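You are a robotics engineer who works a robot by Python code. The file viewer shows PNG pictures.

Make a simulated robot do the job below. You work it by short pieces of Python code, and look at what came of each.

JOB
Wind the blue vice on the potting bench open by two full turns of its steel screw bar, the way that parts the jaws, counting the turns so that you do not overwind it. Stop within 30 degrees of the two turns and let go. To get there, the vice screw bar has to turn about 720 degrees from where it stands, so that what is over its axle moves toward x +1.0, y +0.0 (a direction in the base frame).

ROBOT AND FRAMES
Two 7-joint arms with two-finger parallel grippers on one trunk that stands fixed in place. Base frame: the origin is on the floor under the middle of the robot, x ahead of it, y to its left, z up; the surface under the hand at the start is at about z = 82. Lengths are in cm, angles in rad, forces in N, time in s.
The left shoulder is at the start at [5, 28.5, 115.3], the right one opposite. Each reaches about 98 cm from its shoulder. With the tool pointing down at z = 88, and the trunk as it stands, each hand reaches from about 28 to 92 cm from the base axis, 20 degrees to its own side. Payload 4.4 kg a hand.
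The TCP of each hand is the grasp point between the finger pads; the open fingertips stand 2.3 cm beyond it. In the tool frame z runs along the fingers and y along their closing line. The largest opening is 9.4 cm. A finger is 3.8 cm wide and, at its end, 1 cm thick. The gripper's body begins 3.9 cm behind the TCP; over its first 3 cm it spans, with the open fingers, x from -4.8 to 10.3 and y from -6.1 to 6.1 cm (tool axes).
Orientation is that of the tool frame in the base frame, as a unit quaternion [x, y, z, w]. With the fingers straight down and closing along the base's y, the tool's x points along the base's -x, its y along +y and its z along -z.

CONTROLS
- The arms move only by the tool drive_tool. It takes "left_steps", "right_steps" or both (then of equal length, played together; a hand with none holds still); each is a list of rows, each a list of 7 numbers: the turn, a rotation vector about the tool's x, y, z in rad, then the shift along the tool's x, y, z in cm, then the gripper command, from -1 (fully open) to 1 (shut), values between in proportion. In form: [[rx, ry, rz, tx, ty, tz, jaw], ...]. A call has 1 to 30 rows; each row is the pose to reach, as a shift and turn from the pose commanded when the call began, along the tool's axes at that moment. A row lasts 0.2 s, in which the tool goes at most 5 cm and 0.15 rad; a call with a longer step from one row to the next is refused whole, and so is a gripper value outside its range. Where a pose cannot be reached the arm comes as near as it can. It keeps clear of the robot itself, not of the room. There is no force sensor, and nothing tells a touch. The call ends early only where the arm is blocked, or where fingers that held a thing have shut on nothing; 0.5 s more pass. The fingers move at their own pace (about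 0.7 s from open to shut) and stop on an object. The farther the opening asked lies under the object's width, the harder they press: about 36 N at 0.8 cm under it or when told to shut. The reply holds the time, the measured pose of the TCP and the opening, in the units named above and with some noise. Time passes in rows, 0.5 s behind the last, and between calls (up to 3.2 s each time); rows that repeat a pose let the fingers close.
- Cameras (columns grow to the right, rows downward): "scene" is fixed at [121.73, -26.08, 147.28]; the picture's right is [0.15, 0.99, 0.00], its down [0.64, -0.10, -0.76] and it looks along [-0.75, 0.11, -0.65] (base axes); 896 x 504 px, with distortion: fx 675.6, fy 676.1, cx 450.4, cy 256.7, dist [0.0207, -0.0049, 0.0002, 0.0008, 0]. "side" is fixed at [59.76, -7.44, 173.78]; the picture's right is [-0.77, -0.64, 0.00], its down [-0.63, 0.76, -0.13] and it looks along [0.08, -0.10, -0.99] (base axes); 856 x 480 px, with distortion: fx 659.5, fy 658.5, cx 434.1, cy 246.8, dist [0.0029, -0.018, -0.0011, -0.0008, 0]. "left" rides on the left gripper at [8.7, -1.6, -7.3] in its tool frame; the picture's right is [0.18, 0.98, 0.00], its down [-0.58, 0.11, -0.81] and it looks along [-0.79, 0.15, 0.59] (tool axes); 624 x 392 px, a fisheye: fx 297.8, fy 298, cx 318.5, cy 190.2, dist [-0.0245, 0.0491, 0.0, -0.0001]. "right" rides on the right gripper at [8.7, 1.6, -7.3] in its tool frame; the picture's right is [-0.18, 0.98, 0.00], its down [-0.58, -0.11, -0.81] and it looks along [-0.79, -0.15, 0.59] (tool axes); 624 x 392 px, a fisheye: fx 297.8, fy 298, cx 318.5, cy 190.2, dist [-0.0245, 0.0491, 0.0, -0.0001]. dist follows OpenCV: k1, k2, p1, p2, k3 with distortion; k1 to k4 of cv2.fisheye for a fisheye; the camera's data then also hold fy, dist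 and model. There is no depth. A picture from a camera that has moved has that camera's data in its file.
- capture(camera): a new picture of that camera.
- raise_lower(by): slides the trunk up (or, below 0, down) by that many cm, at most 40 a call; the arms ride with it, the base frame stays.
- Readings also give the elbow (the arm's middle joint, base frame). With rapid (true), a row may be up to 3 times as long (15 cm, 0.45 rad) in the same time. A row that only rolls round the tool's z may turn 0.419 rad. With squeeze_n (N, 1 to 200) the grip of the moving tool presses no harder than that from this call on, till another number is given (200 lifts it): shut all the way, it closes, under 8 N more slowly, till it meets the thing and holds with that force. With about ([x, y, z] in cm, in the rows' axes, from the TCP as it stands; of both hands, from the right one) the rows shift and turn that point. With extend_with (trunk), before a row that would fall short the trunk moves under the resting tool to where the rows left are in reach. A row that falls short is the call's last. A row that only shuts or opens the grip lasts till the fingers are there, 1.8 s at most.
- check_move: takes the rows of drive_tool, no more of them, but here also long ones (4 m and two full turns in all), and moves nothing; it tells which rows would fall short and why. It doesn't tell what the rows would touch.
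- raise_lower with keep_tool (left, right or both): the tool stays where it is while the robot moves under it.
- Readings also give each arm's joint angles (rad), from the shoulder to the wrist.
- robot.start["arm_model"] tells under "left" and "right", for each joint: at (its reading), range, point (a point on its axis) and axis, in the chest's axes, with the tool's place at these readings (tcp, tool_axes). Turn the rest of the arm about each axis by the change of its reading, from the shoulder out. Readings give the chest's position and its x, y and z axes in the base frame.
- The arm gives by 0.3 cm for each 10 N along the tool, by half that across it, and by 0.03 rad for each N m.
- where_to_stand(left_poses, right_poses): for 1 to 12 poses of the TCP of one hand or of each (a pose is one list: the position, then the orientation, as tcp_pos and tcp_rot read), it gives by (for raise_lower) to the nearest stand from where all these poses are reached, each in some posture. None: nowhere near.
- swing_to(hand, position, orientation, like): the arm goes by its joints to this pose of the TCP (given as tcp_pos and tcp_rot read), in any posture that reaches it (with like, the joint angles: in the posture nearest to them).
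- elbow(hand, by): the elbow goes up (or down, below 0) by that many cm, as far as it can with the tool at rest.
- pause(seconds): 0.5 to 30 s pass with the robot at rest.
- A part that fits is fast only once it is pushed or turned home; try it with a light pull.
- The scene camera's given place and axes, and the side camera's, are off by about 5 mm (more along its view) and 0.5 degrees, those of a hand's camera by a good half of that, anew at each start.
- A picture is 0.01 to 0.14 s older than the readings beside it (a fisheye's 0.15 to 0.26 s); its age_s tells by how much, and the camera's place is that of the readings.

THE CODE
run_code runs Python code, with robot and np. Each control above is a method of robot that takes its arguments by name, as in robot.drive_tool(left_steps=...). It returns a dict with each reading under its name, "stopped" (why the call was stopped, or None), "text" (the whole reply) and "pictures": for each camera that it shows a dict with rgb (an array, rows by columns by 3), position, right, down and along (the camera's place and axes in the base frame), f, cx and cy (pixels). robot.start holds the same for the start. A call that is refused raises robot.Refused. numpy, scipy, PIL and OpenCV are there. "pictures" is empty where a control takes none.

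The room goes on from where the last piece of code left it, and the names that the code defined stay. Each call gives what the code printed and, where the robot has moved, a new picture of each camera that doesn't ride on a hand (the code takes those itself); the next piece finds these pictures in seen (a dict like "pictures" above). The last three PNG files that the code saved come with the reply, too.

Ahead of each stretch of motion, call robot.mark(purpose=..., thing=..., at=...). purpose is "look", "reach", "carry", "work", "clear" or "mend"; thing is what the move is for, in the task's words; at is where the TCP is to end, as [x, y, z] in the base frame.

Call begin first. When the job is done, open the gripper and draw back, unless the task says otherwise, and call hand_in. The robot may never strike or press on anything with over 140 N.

Request:
begin()

```text
The code runs in /workdir/runs/start0.
time: 0.0
left_tcp_pos: [55.21, 11.23, 110.64]
left_tcp_rot: [0.0, 1.0, 0.0, 0.0]
left_width: 9.39
left_joint angles: [1.405, 0.459, -1.079, 1.792, 1.51, -2.011, 1.285]
left_elbow: [42.84, 45.65, 109.94]
right_tcp_pos: [57.0, -42.13, 105.25]
right_tcp_rot: [0.0, 1.0, 0.0, 0.0]
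right_width: 9.43
right_joint angles: [1.164, 1.037, -0.888, 1.803, -1.703, 1.932, -2.468]
right_elbow: [26.46, -63.87, 107.41]
trunk travel left (down, up): [-23.2, 33.1]
chest position: [0.08, -0.01, 115.36]
chest axes: [[1.0, -0.0002, 0.0], [0.0002, 1.0, 0.0], [0.0, 0.0, 1.0]]
at 0 s; pictures: scene, side
```

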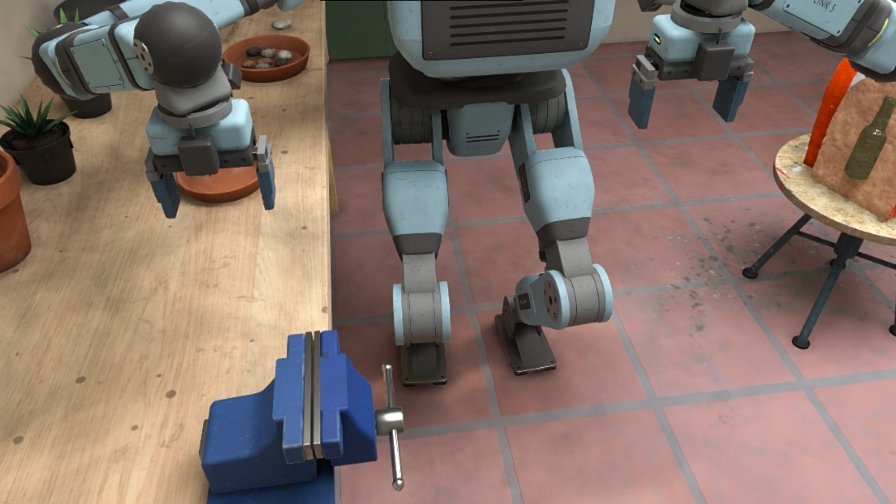

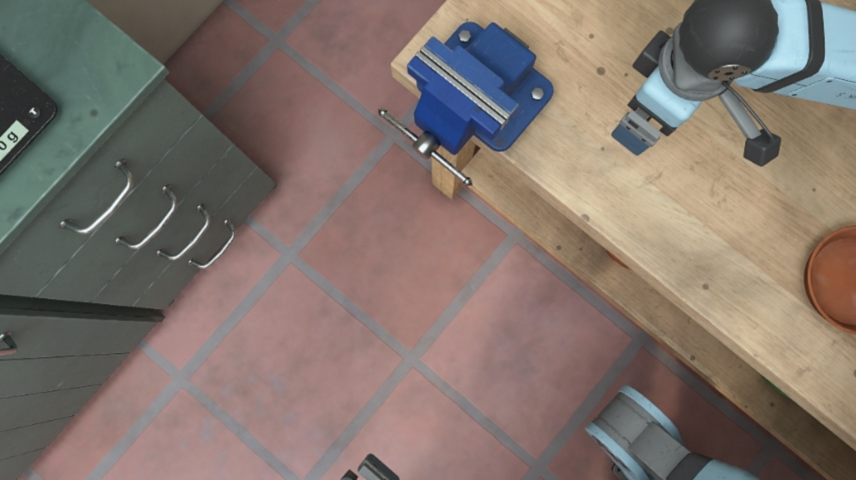

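```python
import cv2, json
from PIL import Image
S=robot.start
print(S.keys())
for k,v in S.items():
    if k not in('pictures','text'): print(k,v)
for c,p in S['pictures'].items():
    print(c,{k:v for k,v in p.items() if k!='rgb'})
def crop(p,box,s,name):
    im=Image.fromarray(np.asarray(p['rgb']).astype(np.uint8)).crop(box)
    im=im.resize((im.width*s,im.height*s),Image.BICUBIC); im.save(name)
crop(S['pictures']['scene'],(180,310,440,504),5,'a.png')
crop(S['pictures']['side'],(360,10,570,210),5,'b.png')
```

```text
dict_keys(['stopped', 'text', 'time', 'left_tcp_pos', 'left_tcp_rot', 'left_width', 'left_joint angles', 'left_elbow', 'right_tcp_pos', 'right_tcp_rot', 'right_width', 'right_joint angles', 'right_elbow', 'trunk travel left (down, up)', 'chest position', 'chest axes', 'pictures', 'arm_model'])
stopped None
time 0.0
left_tcp_pos [55.21, 11.23, 110.64]
left_tcp_rot [0.0, 1.0, 0.0, 0.0]
left_width 9.39
left_joint angles [1.405, 0.459, -1.079, 1.792, 1.51, -2.011, 1.285]
left_elbow [42.84, 45.65, 109.94]
right_tcp_pos [57.0, -42.13, 105.25]
right_tcp_rot [0.0, 1.0, 0.0, 0.0]
right_width 9.43
right_joint angles [1.164, 1.037, -0.888, 1.803, -1.703, 1.932, -2.468]
right_elbow [26.46, -63.87, 107.41]
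trunk travel left (down, up) [-23.2, 33.1]
chest position [0.08, -0.01, 115.36]
chest axes [[1.0, -0.0002, 0.0], [0.0002, 1.0, 0.0], [0.0, 0.0, 1.0]]
arm_model {'left': {'at': [1.40586, 0.45815, -1.07826, 1.79315, 1.51023, -2.0101, 1.28543], 'range': [[-1.15192, 2.96706], [-0.40143, 2.56563], [-2.56563, 2.56563], [0.03491, 2.51327], [-2.86234, 2.86234], [-2.00713, 2.00713], [-3.00197, 3.00197]], 'point': [[5.0, 20.94, 0.0], [5.0, 28.5, 0.0], [16.15, 34.07, -1.86], [43.08, 45.5, -5.38], [48.28, 34.9, -0.05], [55.23, 11.28, 11.51], [55.23, 11.28, 6.01]], 'axis': [[0.0, -1.0, 0.0], [0.1643, 0.0, 0.9864], [-0.8847, -0.4423, 0.1473], [0.0616, -0.4242, -0.9035], [-0.2556, 0.8683, -0.4251], [-0.9593, -0.2823, 0.0002], [0.0002, -0.0001, 1.0]], 'slides': [False, False, False, False, False, False, False], 'tcp': [55.23, 11.28, -4.69], 'tool_axes': [[-1.0, -0.0008, 0.0002], [-0.0008, 1.0, 0.0001], [-0.0002, 0.0001, -1.0]]}, 'right': {'at': [1.16448, 1.03673, -0.88767, 1.80362, -1.70257, 1.93243, -2.46859], 'range': [[-1.15192, 2.96706], [-0.40143, 2.56563], [-2.56563, 2.56563], [0.03491, 2.51327], [-2.86234, 2.86234], [-2.00713, 2.00713], [-3.00197, 3.00197]], 'point': [[5.0, -20.94, 0.0], [5.0, -28.5, 0.0], [10.89, -39.35, -2.54], [26.36, -63.86, -7.82], [37.04, -57.9, -3.54], [56.94, -42.04, 6.09], [56.94, -42.04, 0.59]], 'axis': [[0.0, -1.0, 0.0], [-0.3953, 0.0, -0.9186], [0.4676, -0.8607, -0.2012], [-0.1925, -0.3213, 0.9272], [0.7316, 0.5827, 0.3538], [-0.623, 0.7822, -0.0001], [0.0001, 0.0, -1.0]], 'slides': [False, False, False, False, False, False, False], 'tcp': [56.94, -42.05, -10.11], 'tool_axes': [[-1.0, 0.0003, -0.0001], [0.0003, 1.0, 0.0], [0.0001, 0.0, -1.0]]}}
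scene {'position': array([121.73, -26.08, 147.28]), 'right': array([0.1503, 0.9886, 0.    ]), 'down': array([ 0.6424, -0.0977, -0.7601]), 'along': array([-0.7515,  0.1143, -0.6498]), 'f': 675.6, 'cx': 450.4, 'cy': 256.7, 'fy': 676.1, 'dist': array([ 0.0207, -0.0049,  0.0002,  0.0008,  0.    ]), 'model': 'radial', 'age_s': 0.092}
right {'position': array([ 48.16, -40.44, 112.6 ]), 'right': array([1.844e-01, 9.828e-01, 3.000e-04]), 'down': array([ 0.5804, -0.1091,  0.807 ]), 'along': array([ 0.7932, -0.1487, -0.5906]), 'f': 297.8, 'cx': 318.5, 'cy': 190.2, 'fy': 298.0, 'dist': array([-0.0245,  0.0491,  0.    , -0.0001]), 'model': 'fisheye', 'age_s': 0.201}
left {'position': array([ 46.53,   9.48, 117.86]), 'right': array([-1.856e-01,  9.826e-01,  8.000e-04]), 'down': array([0.5809, 0.109 , 0.8067]), 'along': array([ 0.7925,  0.1501, -0.5911]), 'f': 297.8, 'cx': 318.5, 'cy': 190.2, 'fy': 298.0, 'dist': array([-0.0245,  0.0491,  0.    , -0.0001]), 'model': 'fisheye', 'age_s': 0.181}
side {'position': array([ 59.76,  -7.44, 173.78]), 'right': array([-0.7691, -0.6391,  0.    ]), 'down': array([-0.6337,  0.7626, -0.1298]), 'along': array([ 0.083 , -0.0999, -0.9915]), 'f': 659.5, 'cx': 434.1, 'cy': 246.8, 'fy': 658.5, 'dist': array([ 0.0029, -0.018 , -0.0011, -0.0008,  0.    ]), 'model': 'radial', 'age_s': 0.09}
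at 0 s; pictures: a.png, b.png
```

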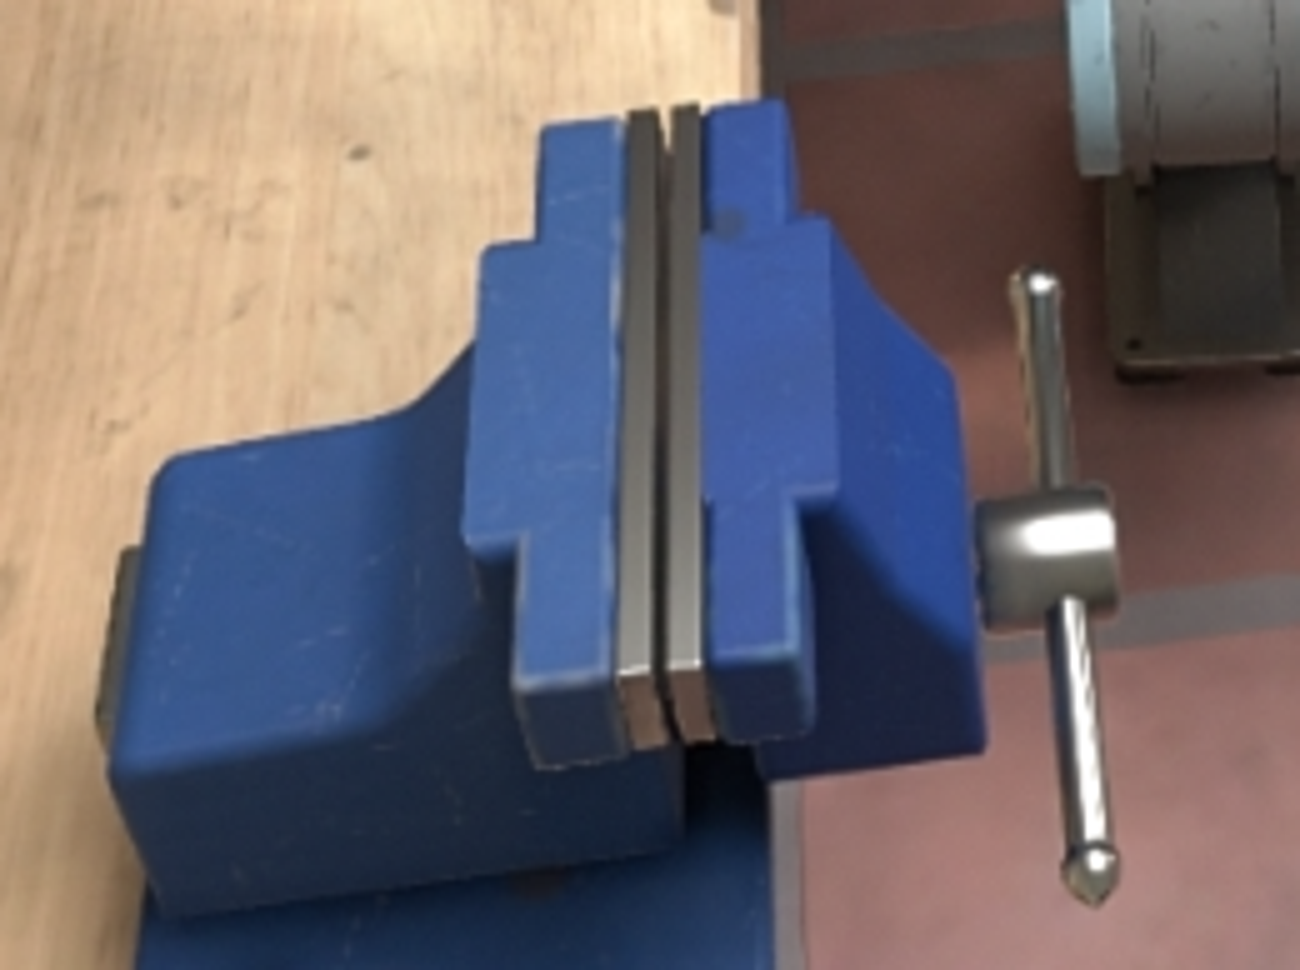

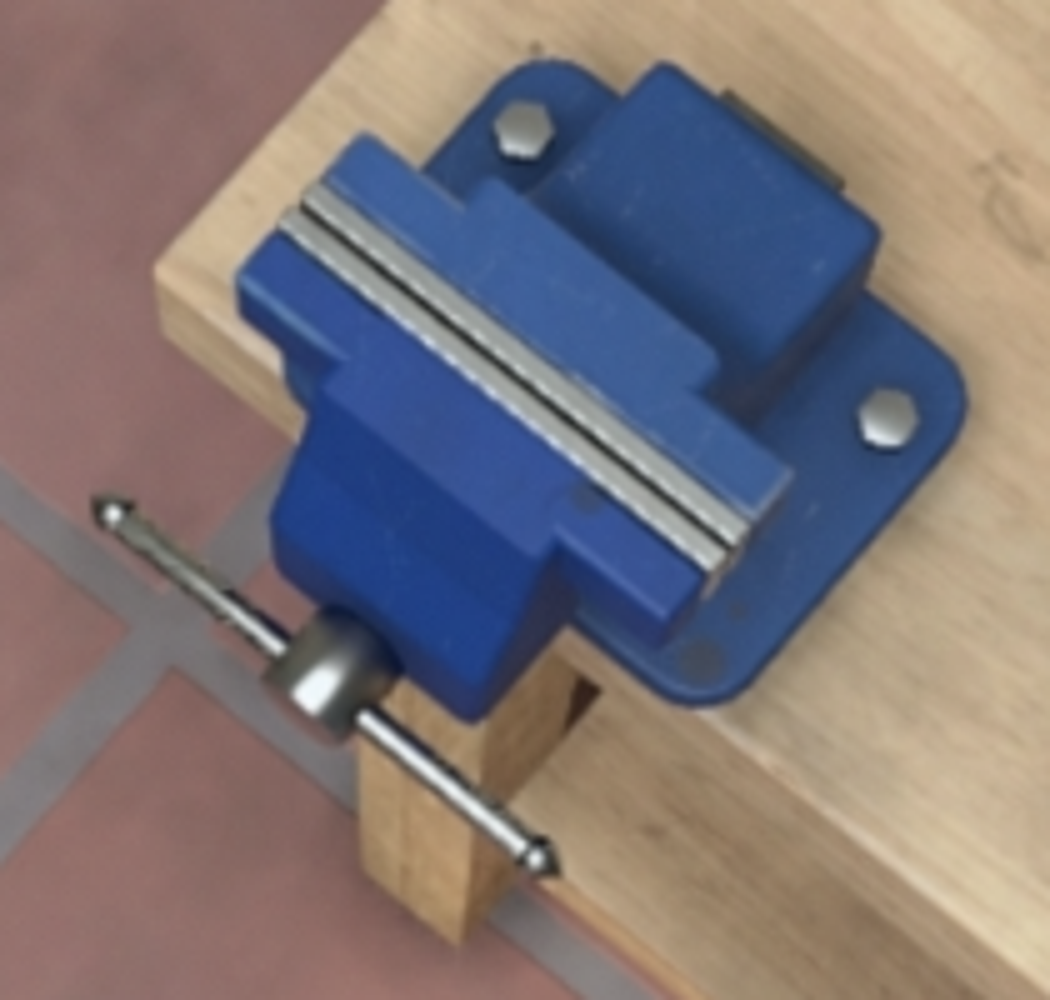

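```python
def K(p): return np.array([[p['f'],0,p['cx']],[0,p['fy'],p['cy']],[0,0,1.]])
def ray(p,uv):
    pt=np.array([[uv]],float)
    if p['model']=='fisheye': n=cv2.fisheye.undistortPoints(pt,K(p),np.array(p['dist'],float))[0,0]
    else: n=cv2.undistortPoints(pt,K(p),np.array(p['dist'],float))[0,0]
    d=n[0]*np.array(p['right'])+n[1]*np.array(p['down'])+np.array(p['along'])
    return np.array(p['position'],float),d/np.linalg.norm(d)
def proj(p,X):
    X=np.atleast_2d(np.array(X,float))-p['position']
    C=np.stack([X@p['right'],X@p['down'],X@p['along']],1)
    if p['model']=='fisheye': uv,_=cv2.fisheye.projectPoints(C[None],np.zeros(3),np.zeros(3),K(p),np.array(p['dist'],float))
    else: uv,_=cv2.projectPoints(C,np.zeros(3),np.zeros(3),K(p),np.array(p['dist'],float))
    return uv.reshape(-1,2)
def tri(obs):
    A=np.zeros((3,3));b=np.zeros(3);R=[]
    for p,uv in obs:
        o,d=ray(p,uv);M=np.eye(3)-np.outer(d,d);A+=M;b+=M@o;R.append((o,M))
    X=np.linalg.solve(A,b)
    return X.round(2),[round(float(np.linalg.norm(M@(X-o))),2) for o,M in R]
P=S['pictures']
fa=lambda x,y:(180+(x+.5)/5-.5,310+(y+.5)/5-.5)
fb=lambda x,y:(360+(x+.5)/5-.5,10+(y+.5)/5-.5)
pts={'near ball':((1036,287),(538,858)),'far ball':((1090,870),(112,513)),'hub/bar':((1060,555),(320,685)),
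'jawpad mov near':((686,106),(716,563)),'jawpad mov far':((684,665),(286,217)),
'jawpad fix near':((643,112),(741,535)),'jawpad fix far':((633,672),(311,190)),
'fixed jaw far corner':((521,685),(365,133)),'fixed jaw near corner':((543,128),(793,470)),
'anvil near':((160,462),(878,232)),'anvil far':((115,765),(662,65))}
for k,(a,b) in pts.items(): print(k,tri([(P['scene'],fa(*a)),(P['side'],fb(*b))]))
crop(P['right'],(0,0,624,392),2,'a.png');crop(P['left'],(0,0,624,392),2,'b.png')
```

```text
near ball (array([ 69.43, -25.86,  86.14]), [0.21, 0.21])
far ball (array([ 84.6 , -25.93,  86.11]), [0.15, 0.15])
hub/bar (array([ 77.06, -25.86,  86.18]), [0.13, 0.13])
jawpad mov near (array([ 69.92, -32.92,  93.93]), [0.17, 0.17])
jawpad mov far (array([ 84.03, -33.  ,  93.89]), [0.19, 0.19])
jawpad fix near (array([ 69.9 , -33.87,  93.88]), [0.2, 0.2])
jawpad fix far (array([ 84.01, -33.95,  93.87]), [0.21, 0.21])
fixed jaw far corner (array([ 83.94, -35.99,  93.83]), [0.23, 0.23])
fixed jaw near corner (array([ 69.97, -36.02,  93.81]), [0.22, 0.22])
anvil near (array([ 73.11, -44.84,  88.12]), [0.18, 0.18])
anvil far (array([ 80.63, -44.8 ,  88.2 ]), [0.15, 0.15])
at 0 s; pictures: a.png, b.png
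```

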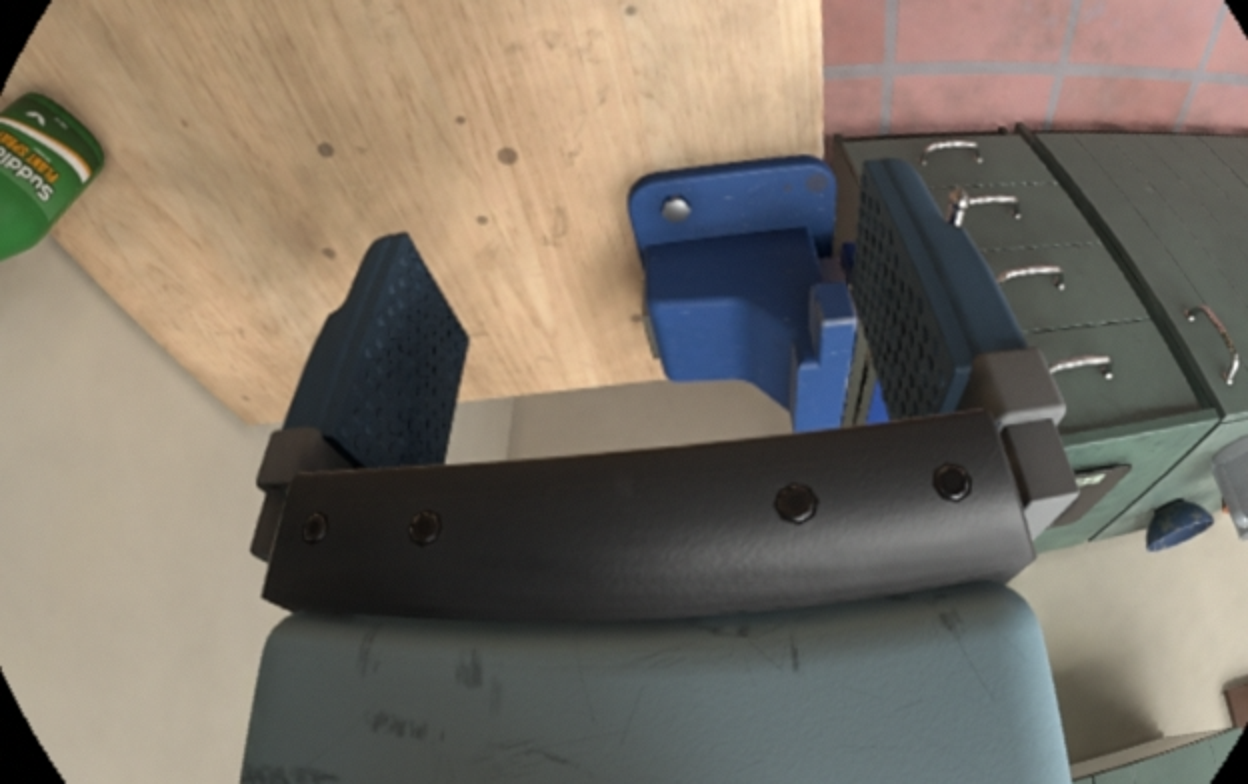

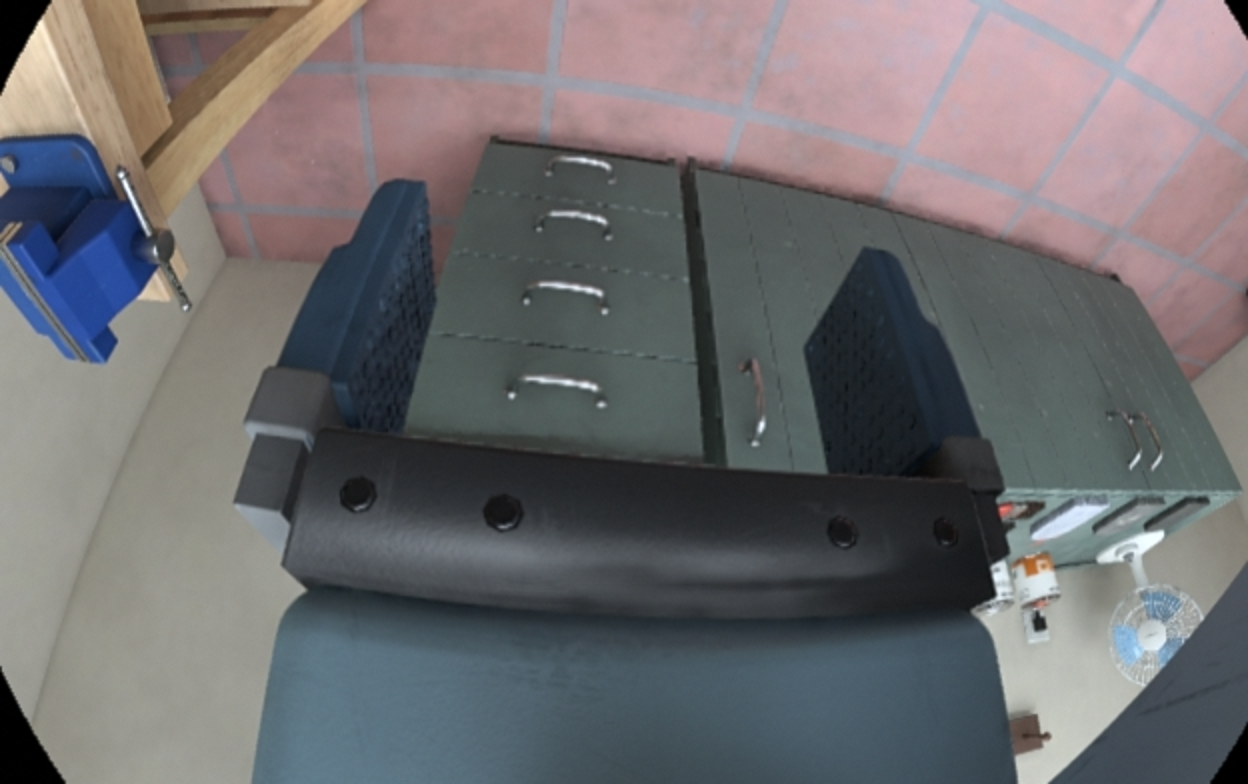

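```python
from scipy.spatial.transform import Rotation as Rot, Slerp
def onplane(p,uv,ax,val):
    o,d=ray(p,uv);return (o+d*(val-o[ax])/d[ax]).round(2)
fl=lambda x,y:((x+.5)/2-.5,(y+.5)/2-.5)
print('3cam near',tri([(P['scene'],fa(1036,287)),(P['side'],fb(538,858)),(P['left'],fl(123,174))]))
print('3cam far',tri([(P['scene'],fa(1090,870)),(P['side'],fb(112,513)),(P['left'],fl(186,305))]))
print('front face top near',tri([(P['scene'],fa(953,378)),(P['side'],fb(487,690))]))
print('front face top far',tri([(P['scene'],fa(980,660)),(P['side'],fb(272,515))]))
for n,uv in {'hub back':(976,565),'hub front':(1118,548),'hub top edge':(1050,490),'hub bot edge':(1050,626),'barL':(1055,700),'barR':(1098,697),'ballL':(1062,872),'ballR':(1120,866),'tip':(1095,908)}.items():
    print(n,onplane(P['scene'],fa(*uv),2,86.15))
for uv in [(333,330),(328,150),(338,490)]: print('bench edge',onplane(P['scene'],uv,2,82))
for uv in [(391,64),(502,152),(856,435)]: print('bench edge side',onplane(P['side'],uv,2,82))
print('cab floor corner',onplane(P['side'],(277,185),2,0),'top corner',onplane(P['side'],(166,68),2,88))
def Rtool(yaw,pitch=0,roll=0):
    # z toward -y, yawed toward +x, pitched down; tool x up at roll 0
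    z=np.array([np.sin(yaw)*np.cos(pitch),-np.cos(yaw)*np.cos(pitch),-np.sin(pitch)])
    x=np.array([0,0,1.])-z*z[2];x/=np.linalg.norm(x);y=np.cross(z,x)
    return np.stack([x,y,z],1)@Rot.from_rotvec([0,0,roll]).as_matrix()
C=np.array([77.03,-25.88,86.14])
for hand in('left','right'):
  for yaw in (0,10,20,30):
    R=Rtool(np.radians(yaw));q=Rot.from_matrix(R).as_quat()
    poses=[list(C+[5.5*np.sin(a),-1,5.5*np.cos(a)]-2.3*R[:,2])+list(q) for a in np.arange(8)*np.pi/4]
    r=robot.where_to_stand(**{hand+'_poses':[[float(v) for v in p] for p in poses]})
    print(hand,yaw,r['text'])
crop(P['left'],(0,50,130,200),7,'a.png')
crop(P['scene'],(610,20,780,140),7,'b.png')
crop(P['side'],(590,20,790,180),6,'c.png')
```

```text
3cam near (array([ 69.68, -25.73,  86.39]), [0.07, 0.43, 0.37])
3cam far (array([ 84.73, -25.82,  86.27]), [0.04, 0.31, 0.28])
front face top near (array([ 73.22, -28.02,  87.93]), [0.34, 0.34])
front face top far (array([ 80.72, -27.96,  88.16]), [0.4, 0.4])
hub back [ 77.06 -27.55  86.15]
hub front [ 77.09 -24.48  86.15]
hub top edge [ 75.33 -25.81  86.15]
hub bot edge [ 78.85 -26.1   86.15]
barL [ 80.67 -26.15  86.15]
barR [ 80.73 -25.25  86.15]
ballL [ 84.63 -26.34  86.15]
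ballR [ 84.68 -25.18  86.15]
tip [ 85.51 -25.76  86.15]
bench edge [ 58.6  -32.14  82.  ]
bench edge [ 13.32 -32.15  82.  ]
bench edge [ 81.94 -32.06  82.  ]
bench edge side [ 89.43 -33.34  82.  ]
bench edge side [ 68.72 -33.43  82.  ]
bench edge side [  6.78 -33.45  82.  ]
cab floor corner [117.51 -10.86   0.  ] top corner [110.62 -11.67  88.  ]
left 0 by: None
left 10 by: None
left 20 by: None
left 30 by: None
right 0 by: None
right 10 by: -20.0
right 20 by: -20.0
right 30 by: -20.0
at 0 s; pictures: scene, side, a.png, b.png, c.png
```

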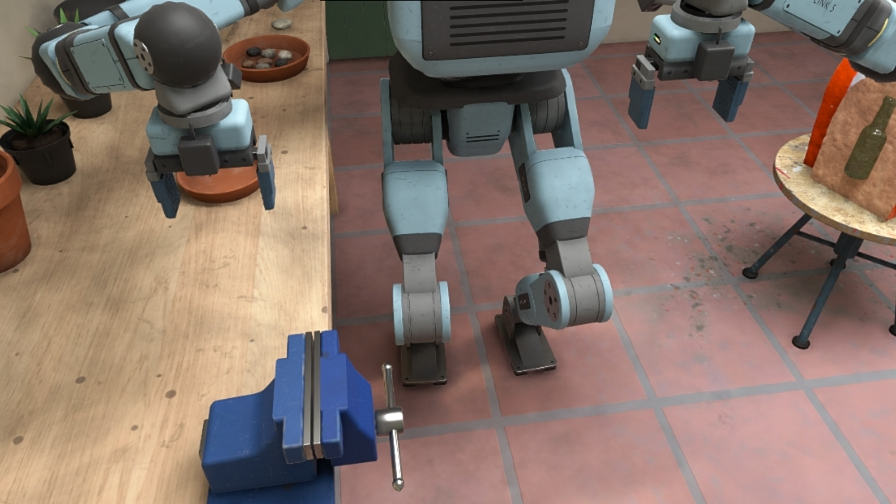

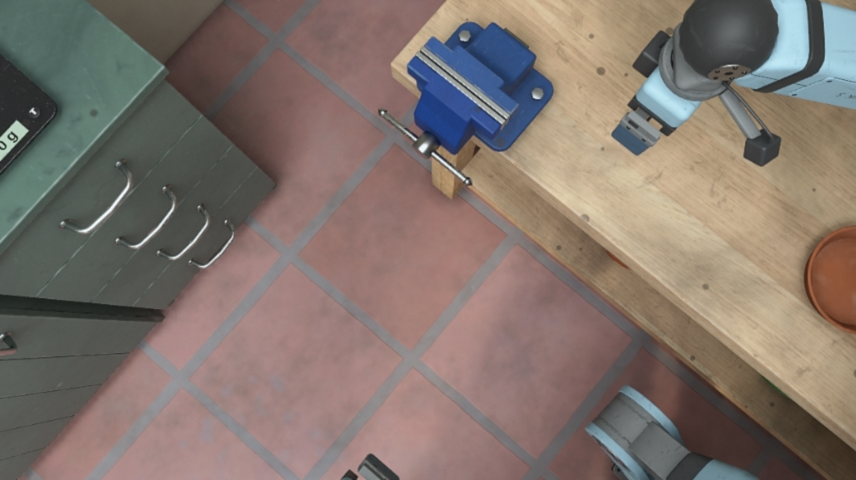

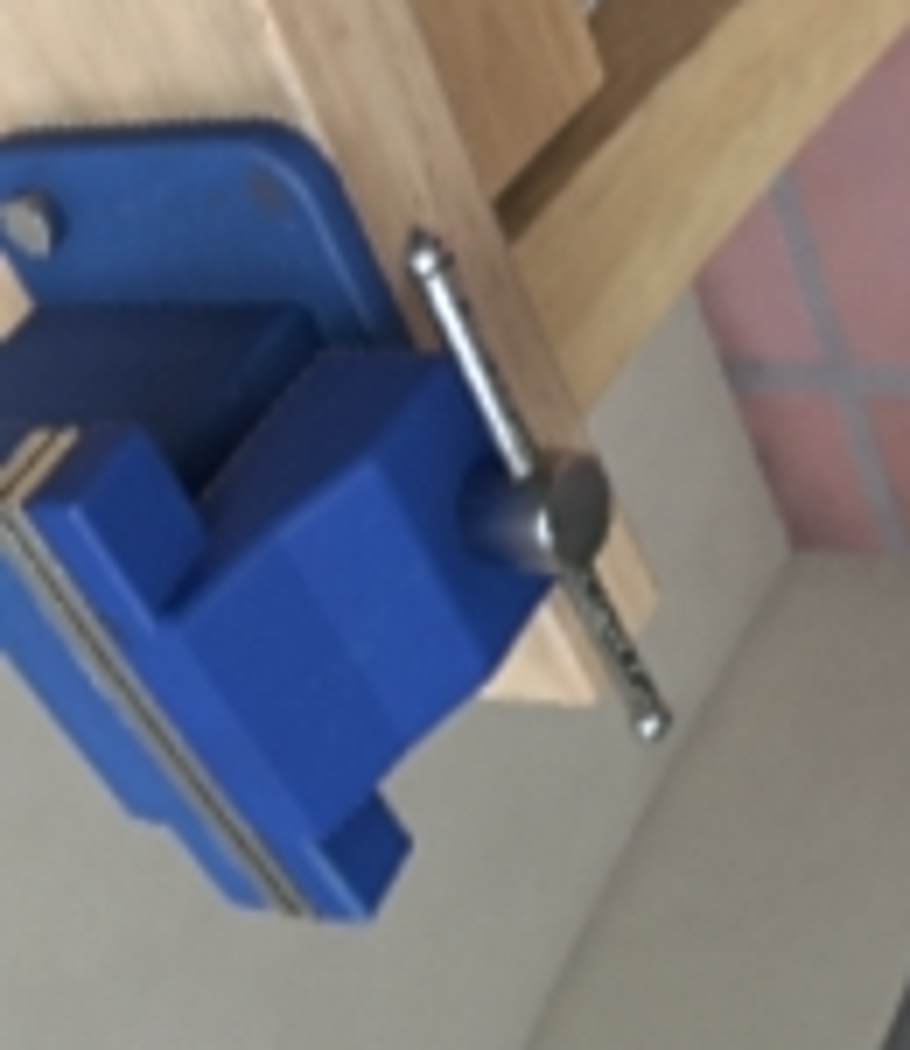

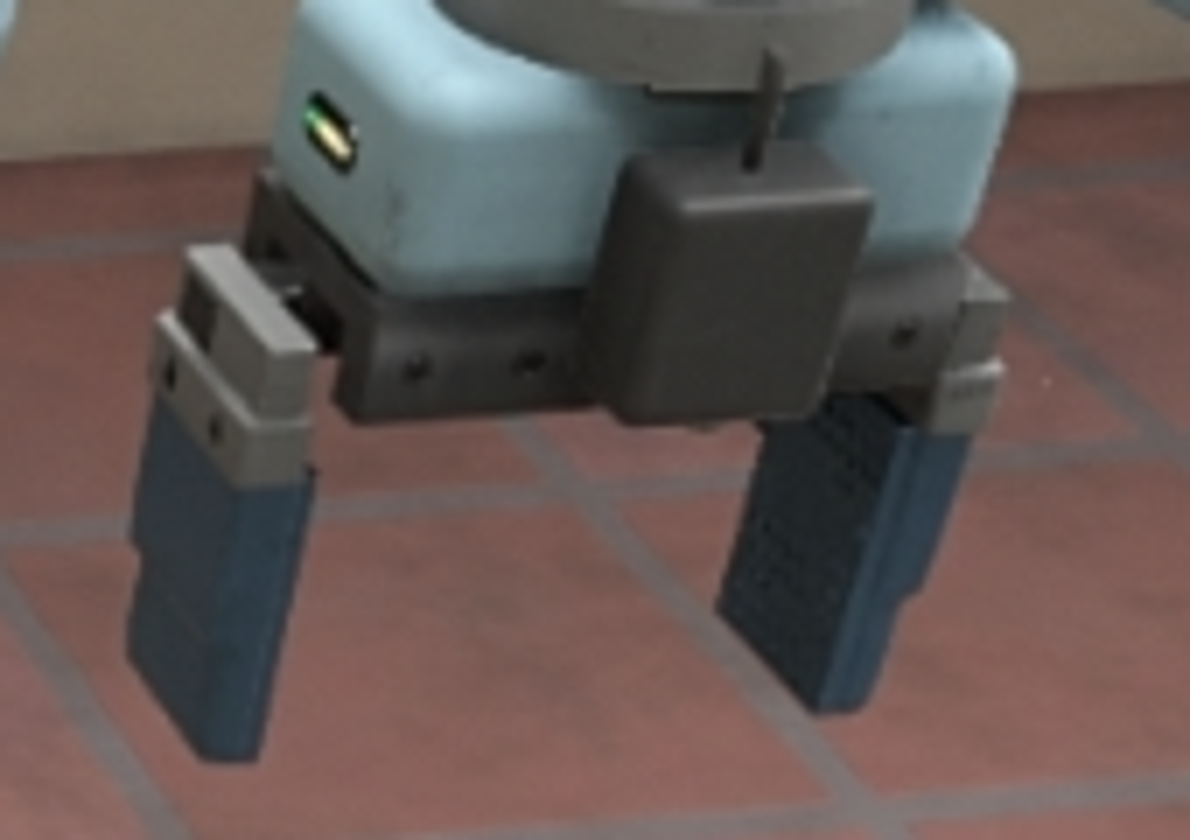

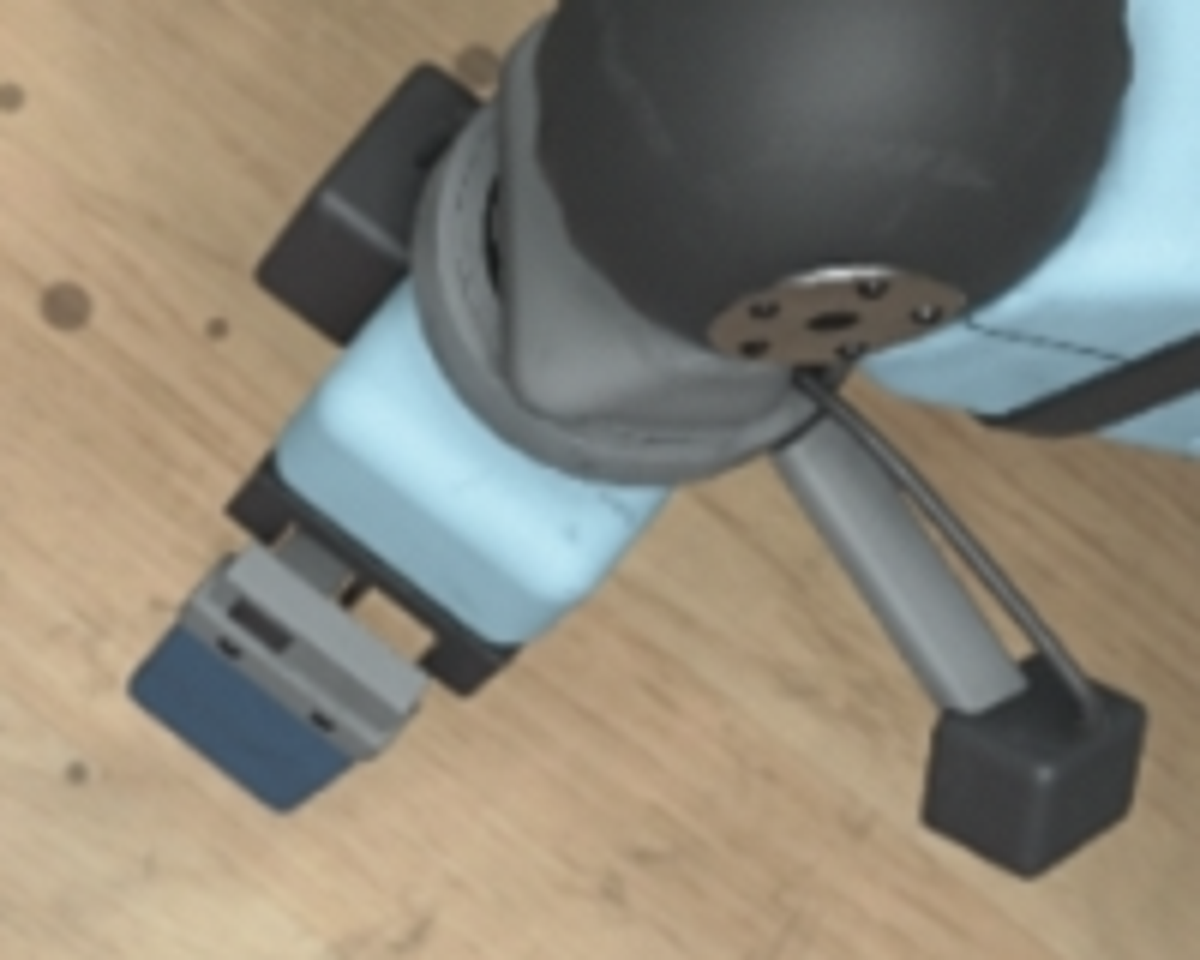

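```python
from scipy.optimize import least_squares
M=S['arm_model']['right']
q0=np.array(M['at']);rng=np.array(M['range']);PT=np.array(M['point']);AX=np.array(M['axis']);AX/=np.linalg.norm(AX,axis=1)[:,None]
chest=np.array(S['chest position'])
def fk(q,ch=None):
    ch=chest if ch is None else ch
    R=np.eye(3);t=np.zeros(3);pts=[]
    for i in range(7):
        pts.append(R@PT[i]+t+ch)
        Ri=Rot.from_rotvec(AX[i]*(q[i]-q0[i])).as_matrix()
        t=R@(PT[i]-Ri@PT[i])+t;R=R@Ri
    return R@np.array(M['tcp'])+t+ch,R@np.array(M['tool_axes']).T,np.array(pts)
def ik(p,R,qs,ch=None,w=0.05):
    def f(q):
        a,b,_=fk(q,ch);return np.r_[a-p,30*Rot.from_matrix(b@R.T).as_rotvec(),w*(q-qs)]
    s=least_squares(f,np.clip(qs,rng[:,0]+1e-3,rng[:,1]-1e-3),bounds=(rng[:,0],rng[:,1]))
    return s.x,np.linalg.norm(s.fun[:6])
p_s=np.array(S['right_tcp_pos']);R_s=Rot.from_quat(S['right_tcp_rot']).as_matrix()
np.set_printoptions(precision=2,suppress=True,linewidth=200)
for yaw,pitch,roll in [(0,0,90),(0,0,-90),(15,0,0),(15,0,90),(15,0,-90),(20,5,0),(20,5,90),(20,5,-90),(25,10,0)]:
    R=Rtool(*np.radians([yaw,pitch,roll]))
    circ=[C+[5.5*np.sin(a),-1,5.5*np.cos(a)]-2.3*R[:,2] for a in np.radians(np.arange(-120,241,30))]
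    q=q0.copy();sl=Slerp([0,1],Rot.from_matrix([R_s,R]))
    for t in np.linspace(0,1,12): q,e=ik(p_s+(circ[0]-p_s)*t,sl(t).as_matrix(),q)
    Q=[];E=[];EL=[]
    for p in circ:
        q,e=ik(p,R,q);Q.append(q);E.append(e);EL.append(fk(q)[2][3])
    Q=np.array(Q);print(yaw,pitch,roll,'x',R[:,0],'turn',np.degrees(Rot.from_matrix(R_s.T@R).magnitude()).round(),'err',round(max(E),2),'\n ',Q.min(0),Q.max(0),np.min(EL,0),np.max(EL,0))
for uv in [(750,272),(800,342),(895,330)]: print('table foot',onplane(P['scene'],uv,2,1))
print('saucer',onplane(P['scene'],(222,180),2,84),onplane(P['scene'],(266,55),2,84),'pot',onplane(P['scene'],(45,175),2,82),onplane(P['scene'],(0,255),2,82))
```

```text
0 0 90 x [-1.  0.  0.] turn 90.0 err 4.42 
  [ 1.13 -0.25 -2.57  0.03 -2.21  1.79 -2.77] [ 1.6  -0.03 -2.5   0.94 -1.91  2.01 -2.27] [ 40.96 -26.31  96.55] [ 47.06 -16.96 114.84]
0 0 -90 x [1. 0. 0.] turn 180.0 err 60.81 
  [ 1.61  0.08 -2.51  1.71 -1.26  2.01 -3.  ] [ 1.71  0.16 -2.38  1.91 -1.05  2.01 -3.  ] [ 46.55 -33.83 115.2 ] [ 47.06 -30.79 119.82]
15 0 0 x [0. 0. 1.] turn 129.0 err 24.92 
  [ 1.58  0.06 -2.57  1.3  -2.06  1.89 -3.  ] [ 1.76  0.06 -2.57  1.55 -1.9   2.01 -3.  ] [ 46.62 -30.11 113.9 ] [ 47.1  -29.81 121.66]
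15 0 90 x [-0.97 -0.26  0.  ] turn 91.0 err 0.0 
  [ 1.32 -0.12 -2.49  0.41 -2.33  1.71 -2.59] [ 1.63  0.09 -2.37  1.17 -2.22  2.01 -2.26] [ 44.87 -30.85 103.38] [ 47.12 -22.13 116.36]
15 0 -90 x [0.97 0.26 0.  ] turn 169.0 err 0.0 
  [ 1.32 -0.12 -2.49  0.41 -2.33  1.71  0.55] [ 1.63  0.09 -2.37  1.17 -2.22  2.01  0.88] [ 44.89 -30.85 103.42] [ 47.12 -22.15 116.38]
20 5 0 x [ 0.03 -0.08  1.  ] turn 130.0 err 24.54 
  [ 1.6   0.08 -2.57  1.35 -2.14  1.79 -3.  ] [ 1.79  0.08 -2.57  1.61 -1.97  1.94 -3.  ] [ 46.4  -30.74 114.91] [ 47.07 -30.58 122.85]
20 5 90 x [-0.94 -0.34  0.  ] turn 87.0 err 0.0 
  [ 1.37 -0.   -2.28  0.65 -2.57  1.72 -2.57] [ 1.59  0.21 -2.15  1.27 -2.42  2.01 -2.33] [ 45.9  -35.44 105.55] [ 46.97 -26.85 115.07]
20 5 -90 x [0.94 0.34 0.  ] turn 165.0 err 0.0 
  [ 1.37 -0.   -2.28  0.65 -2.56  1.72  0.57] [ 1.59  0.21 -2.15  1.27 -2.42  2.01  0.81] [ 45.91 -35.44 105.57] [ 46.97 -26.86 115.09]
25 10 0 x [ 0.07 -0.16  0.98] turn 131.0 err 24.27 
  [ 1.62  0.09 -2.57  1.4  -2.23  1.69 -3.  ] [ 1.82  0.1  -2.57  1.67 -2.04  1.86 -3.  ] [ 46.13 -31.69 115.86] [ 47.02 -31.25 123.98]
table foot [-25.39  94.2    1.  ]
table foot [ 5.16 93.72  1.  ]
table foot [  4.81 123.55   1.  ]
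saucer [ 23.51 -49.46  84.  ] [-25.2  -44.88  84.  ] pot [ 14.37 -80.31  82.  ] [ 35.81 -80.52  82.  ]
at 0 s; pictures: none, as the robot has not moved
```

```python
def rows_from(p0,R0,poses,jaw=1.0):
    out=[]
    for i,(p,R) in enumerate(poses):
        j=jaw[i] if hasattr(jaw,'__len__') else jaw
        out.append([float(v) for v in np.r_[Rot.from_matrix(R0.T@R).as_rotvec(),R0.T@(p-p0),j]])
    return out
RAD=5.4
def crank(a,R,dy=0,depth=1.1,rad=RAD):
    # a: degrees from the top toward +x; finger axis crosses the bar plane on the circle
    a=np.radians(a);z=R[:,2]
    c=C+[rad*np.sin(a),dy,rad*np.cos(a)]
    return c+z*(depth/-z[1]-2.3)
def bez(Ps,t):
    Ps=[np.array(p,float) for p in Ps]
    while len(Ps)>1: Ps=[a*(1-t)+b*t for a,b in zip(Ps[:-1],Ps[1:])]
    return Ps[0]
def ease(n,k=3):
    v=np.minimum(1,np.minimum(np.arange(1,n+1),np.arange(n,0,-1))/(k+1));return np.cumsum(v)/v.sum()
def approach(R,ts):
    e=crank(0,R,depth=0.9);sl=Slerp([0,1],Rot.from_matrix([R_s,R]))
    return [(bez([p_s,[59,-30,104],[66,-22.5,94.5],e],t),sl(min(t,1)).as_matrix()) for t in ts]
for yaw,pitch,roll in [(15,0,180),(20,0,180),(24,0,180)]:
    R=Rtool(*np.radians([yaw,pitch,roll]))
    poses=approach(R,np.linspace(0,1,7)[1:])+[(crank(a,R,dy=0.5*a/360),R) for a in np.linspace(0,790,25)[1:]]
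    r=robot.check_move(right_steps=rows_from(p_s,R_s,poses));print(yaw,r['text'])
    q=q0.copy();Q=[]
    for p,Rr in poses:
        q,e=ik(p,Rr,q);Q.append(q)
        if yaw==20 and len(Q)<18: print(p,q,fk(q)[2][3],fk(q)[2][5],round(e,2))
    print(np.min(Q,0),np.max(Q,0))
```

```text
15 every row is in reach
[ 1.18 -0.14 -2.48  0.38 -2.63  1.71 -2.19] [ 1.62  0.94 -0.96  1.93 -1.99  2.01 -0.7 ]
20 every row is in reach
[ 58.41 -36.47 104.01] [ 1.17  0.94 -0.96  1.92 -1.99  1.9  -2.2 ] [ 29.48 -61.54 106.36] [ 55.02 -33.66 119.6 ] 0.0
[ 60.61 -31.73 101.8 ] [ 1.18  0.82 -1.08  1.94 -2.32  1.93 -1.97] [ 33.2  -57.97 104.91] [ 54.57 -25.82 115.62] 0.0
[ 63.57 -28.03  99.04] [ 1.2   0.68 -1.23  1.87 -2.64  1.98 -1.78] [ 36.7  -53.61 103.61] [ 55.88 -19.04 110.11] 0.0
[ 67.24 -25.52  96.13] [ 1.31  0.56 -1.51  1.7  -2.8   2.01 -1.52] [ 40.48 -49.19 106.02] [ 59.08 -13.78 103.74] 0.0
[ 71.59 -24.34  93.5 ] [ 1.48  0.39 -1.88  1.44 -2.73  2.01 -1.19] [ 44.49 -42.51 111.04] [ 64.17 -10.45  97.29] 0.0
[ 76.57 -24.62  91.54] [ 1.48  0.19 -2.08  1.07 -2.69  2.01 -1.01] [ 46.4  -34.61 110.57] [71.04 -9.39 91.54] 0.0
[ 79.58 -24.77  90.67] [ 1.45  0.13 -2.09  0.9  -2.7   1.91 -1.05] [ 46.51 -32.04 109.12] [74.05 -9.55 90.67] 0.0
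[ 81.57 -24.73  88.35] [ 1.38  0.05 -2.1   0.71 -2.71  1.82 -1.07] [ 46.19 -29.04 106.57] [76.04 -9.5  88.35] 0.0
[ 81.98 -24.68  85.32] [ 1.32  0.   -2.11  0.58 -2.72  1.76 -1.06] [ 45.5  -26.81 103.91] [76.45 -9.45 85.32] 0.0
[ 80.68 -24.64  82.55] [ 1.28  0.   -2.11  0.58 -2.72  1.77 -1.02] [ 45.05 -26.85 102.42] [75.15 -9.41 82.55] 0.0
[ 78.08 -24.59  80.93] [ 1.28  0.05 -2.11  0.72 -2.72  1.85 -0.97] [ 45.09 -29.05 102.46] [72.55 -9.36 80.94] 0.0
[ 75.02 -24.54  80.99] [ 1.31  0.12 -2.11  0.91 -2.72  1.95 -0.91] [ 45.28 -31.92 103.53] [69.49 -9.32 80.99] 0.0
[ 72.48 -24.5   82.7 ] [ 1.4   0.15 -2.21  1.07 -2.59  2.01 -0.82] [ 46.02 -33.24 107.04] [66.95 -9.27 82.7 ] 0.0
[ 71.28 -24.45  85.51] [ 1.52  0.13 -2.34  1.18 -2.41  2.01 -0.74] [ 46.77 -32.69 111.86] [65.75 -9.23 85.51] 0.0
[ 71.8  -24.41  88.53] [ 1.58  0.14 -2.36  1.22 -2.37  2.01 -0.76] [ 46.89 -32.83 114.41] [66.27 -9.18 88.53] 0.0
[ 73.88 -24.36  90.78] [ 1.61  0.12 -2.35  1.17 -2.37  1.98 -0.81] [ 46.95 -32.31 115.48] [68.35 -9.13 90.78] 0.0
[ 76.84 -24.32  91.54] [ 1.59  0.09 -2.36  1.05 -2.38  1.91 -0.88] [ 47.06 -30.81 114.88] [71.31 -9.09 91.54] 0.0
[ 1.17 -0.06 -2.4   0.56 -2.8   1.71 -2.2 ] [ 1.61  0.94 -0.96  1.94 -1.99  2.01 -0.73]
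24 every row is in reach
[ 1.17 -0.01 -2.32  0.67 -2.86  1.71 -2.21] [ 1.59  0.95 -0.95  1.95 -1.99  2.01 -0.77]
at 0 s; pictures: scene, side
```

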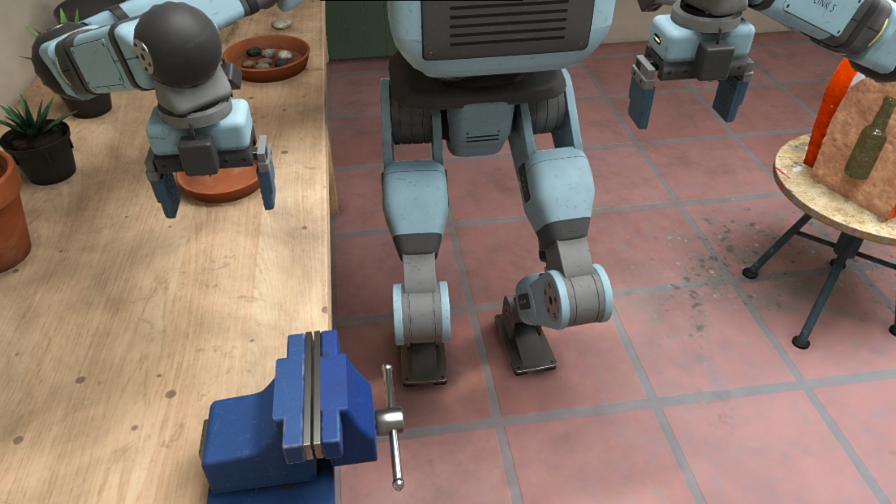

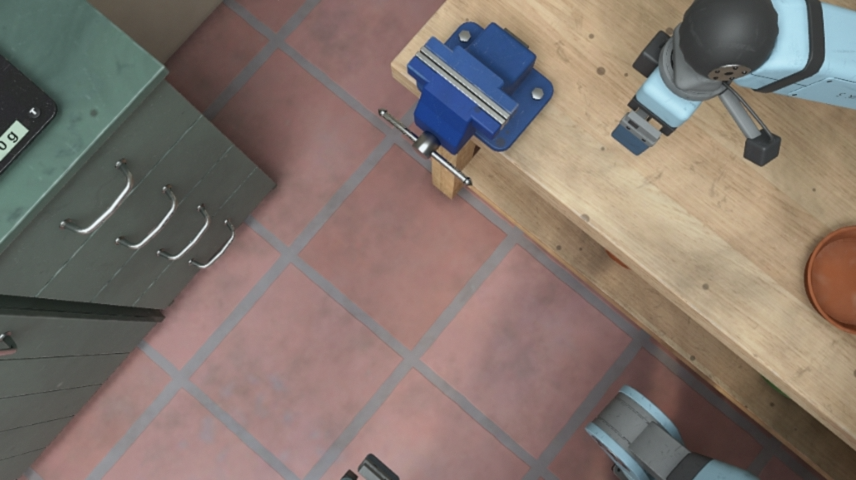

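```python
RW=Rtool(*np.radians([20,0,180]))
poses=approach(RW,ease(20))
def boxpts(lo,hi,n=7): return np.array(np.meshgrid(*[np.linspace(a,b,n) for a,b in zip(lo,hi)])).reshape(3,-1).T
HP=np.r_[boxpts([-1.9,-1.3,-4],[1.9,1.3,2.3]),boxpts([-4.8,-6.1,-12],[3,6.1,-3.9]),boxpts([3,-1,-10],[11,4,-5])]
def dbox(X,lo,hi): return np.linalg.norm(np.maximum(0,np.maximum(np.array(lo)-X,X-np.array(hi))),axis=1).min()
OB=[([69.5,-46,82],[84.5,-30.3,94.2]),([73,-33,80],[81,-28,88.3]),([73,-33,80],[81,-29,91.5]),([68.5,-26.5,85.5],[85.5,-25.2,86.8]),([75.5,-28,84.6],[78.5,-24.4,87.7]),([-50,-100,76],[90,-32,82])]
cl=[min(dbox(HP@R.T+p,*o) for o in OB) for p,R in poses];print(np.array(cl))
rows=rows_from(p_s,R_s,poses,jaw=[min(1,-1+2*(i+1)/7) for i in range(len(poses))])
chk=robot.check_move(right_steps=rows)['text'];print(chk)
if min(cl)>1.5 and 'every row' in chk:
    robot.mark(purpose='reach',thing='vice screw bar',at=[float(v) for v in poses[-1][0]])
    r=robot.drive_tool(right_steps=rows);print(r['text']);cmd=poses[-1]
    H=robot.capture(camera='right')['pictures']['right'];crop(H,(0,0,624,392),2,'a.png')
    Sc=robot.capture(camera='scene')['pictures']['scene'];crop(Sc,(300,310,560,504),5,'b.png')
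    Sd=robot.capture(camera='side')['pictures']['side'];crop(Sd,(330,50,540,250),5,'c.png')
```

```text
[13.6  13.28 12.75 11.92 10.98  9.93  8.8   7.6   6.38  5.28  4.4   3.73  3.11  2.85  3.06  2.55  2.15  1.99  1.7   1.55]
every row is in reach
time: 4.4
left_tcp_pos: [55.23, 11.23, 110.64]
left_tcp_rot: [0.0, 1.0, 0.0, 0.0]
left_width: 9.39
left_joint angles: [1.41, 0.457, -1.075, 1.791, 1.513, -2.014, 1.286]
left_elbow: [43.14, 45.36, 109.64]
right_tcp_pos: [76.59, -24.49, 91.39]
right_tcp_rot: [0.406, 0.58, -0.407, 0.577]
right_width: 0.0
right_joint angles: [1.562, 0.133, -2.258, 1.066, -2.489, 1.96, -0.922]
right_elbow: [47.05, -32.43, 113.47]
right joints allow a turn about the tool's z of: [4.014, -2.094]
trunk travel left (down, up): [-23.2, 33.1]
chest position: [0.01, 0.03, 115.04]
chest axes: [[1.0, 0.0, -0.0002], [0.0, 1.0, 0.0], [0.0002, 0.0, 1.0]]
at 4 s; pictures: scene, side, a.png, b.png, c.png
```

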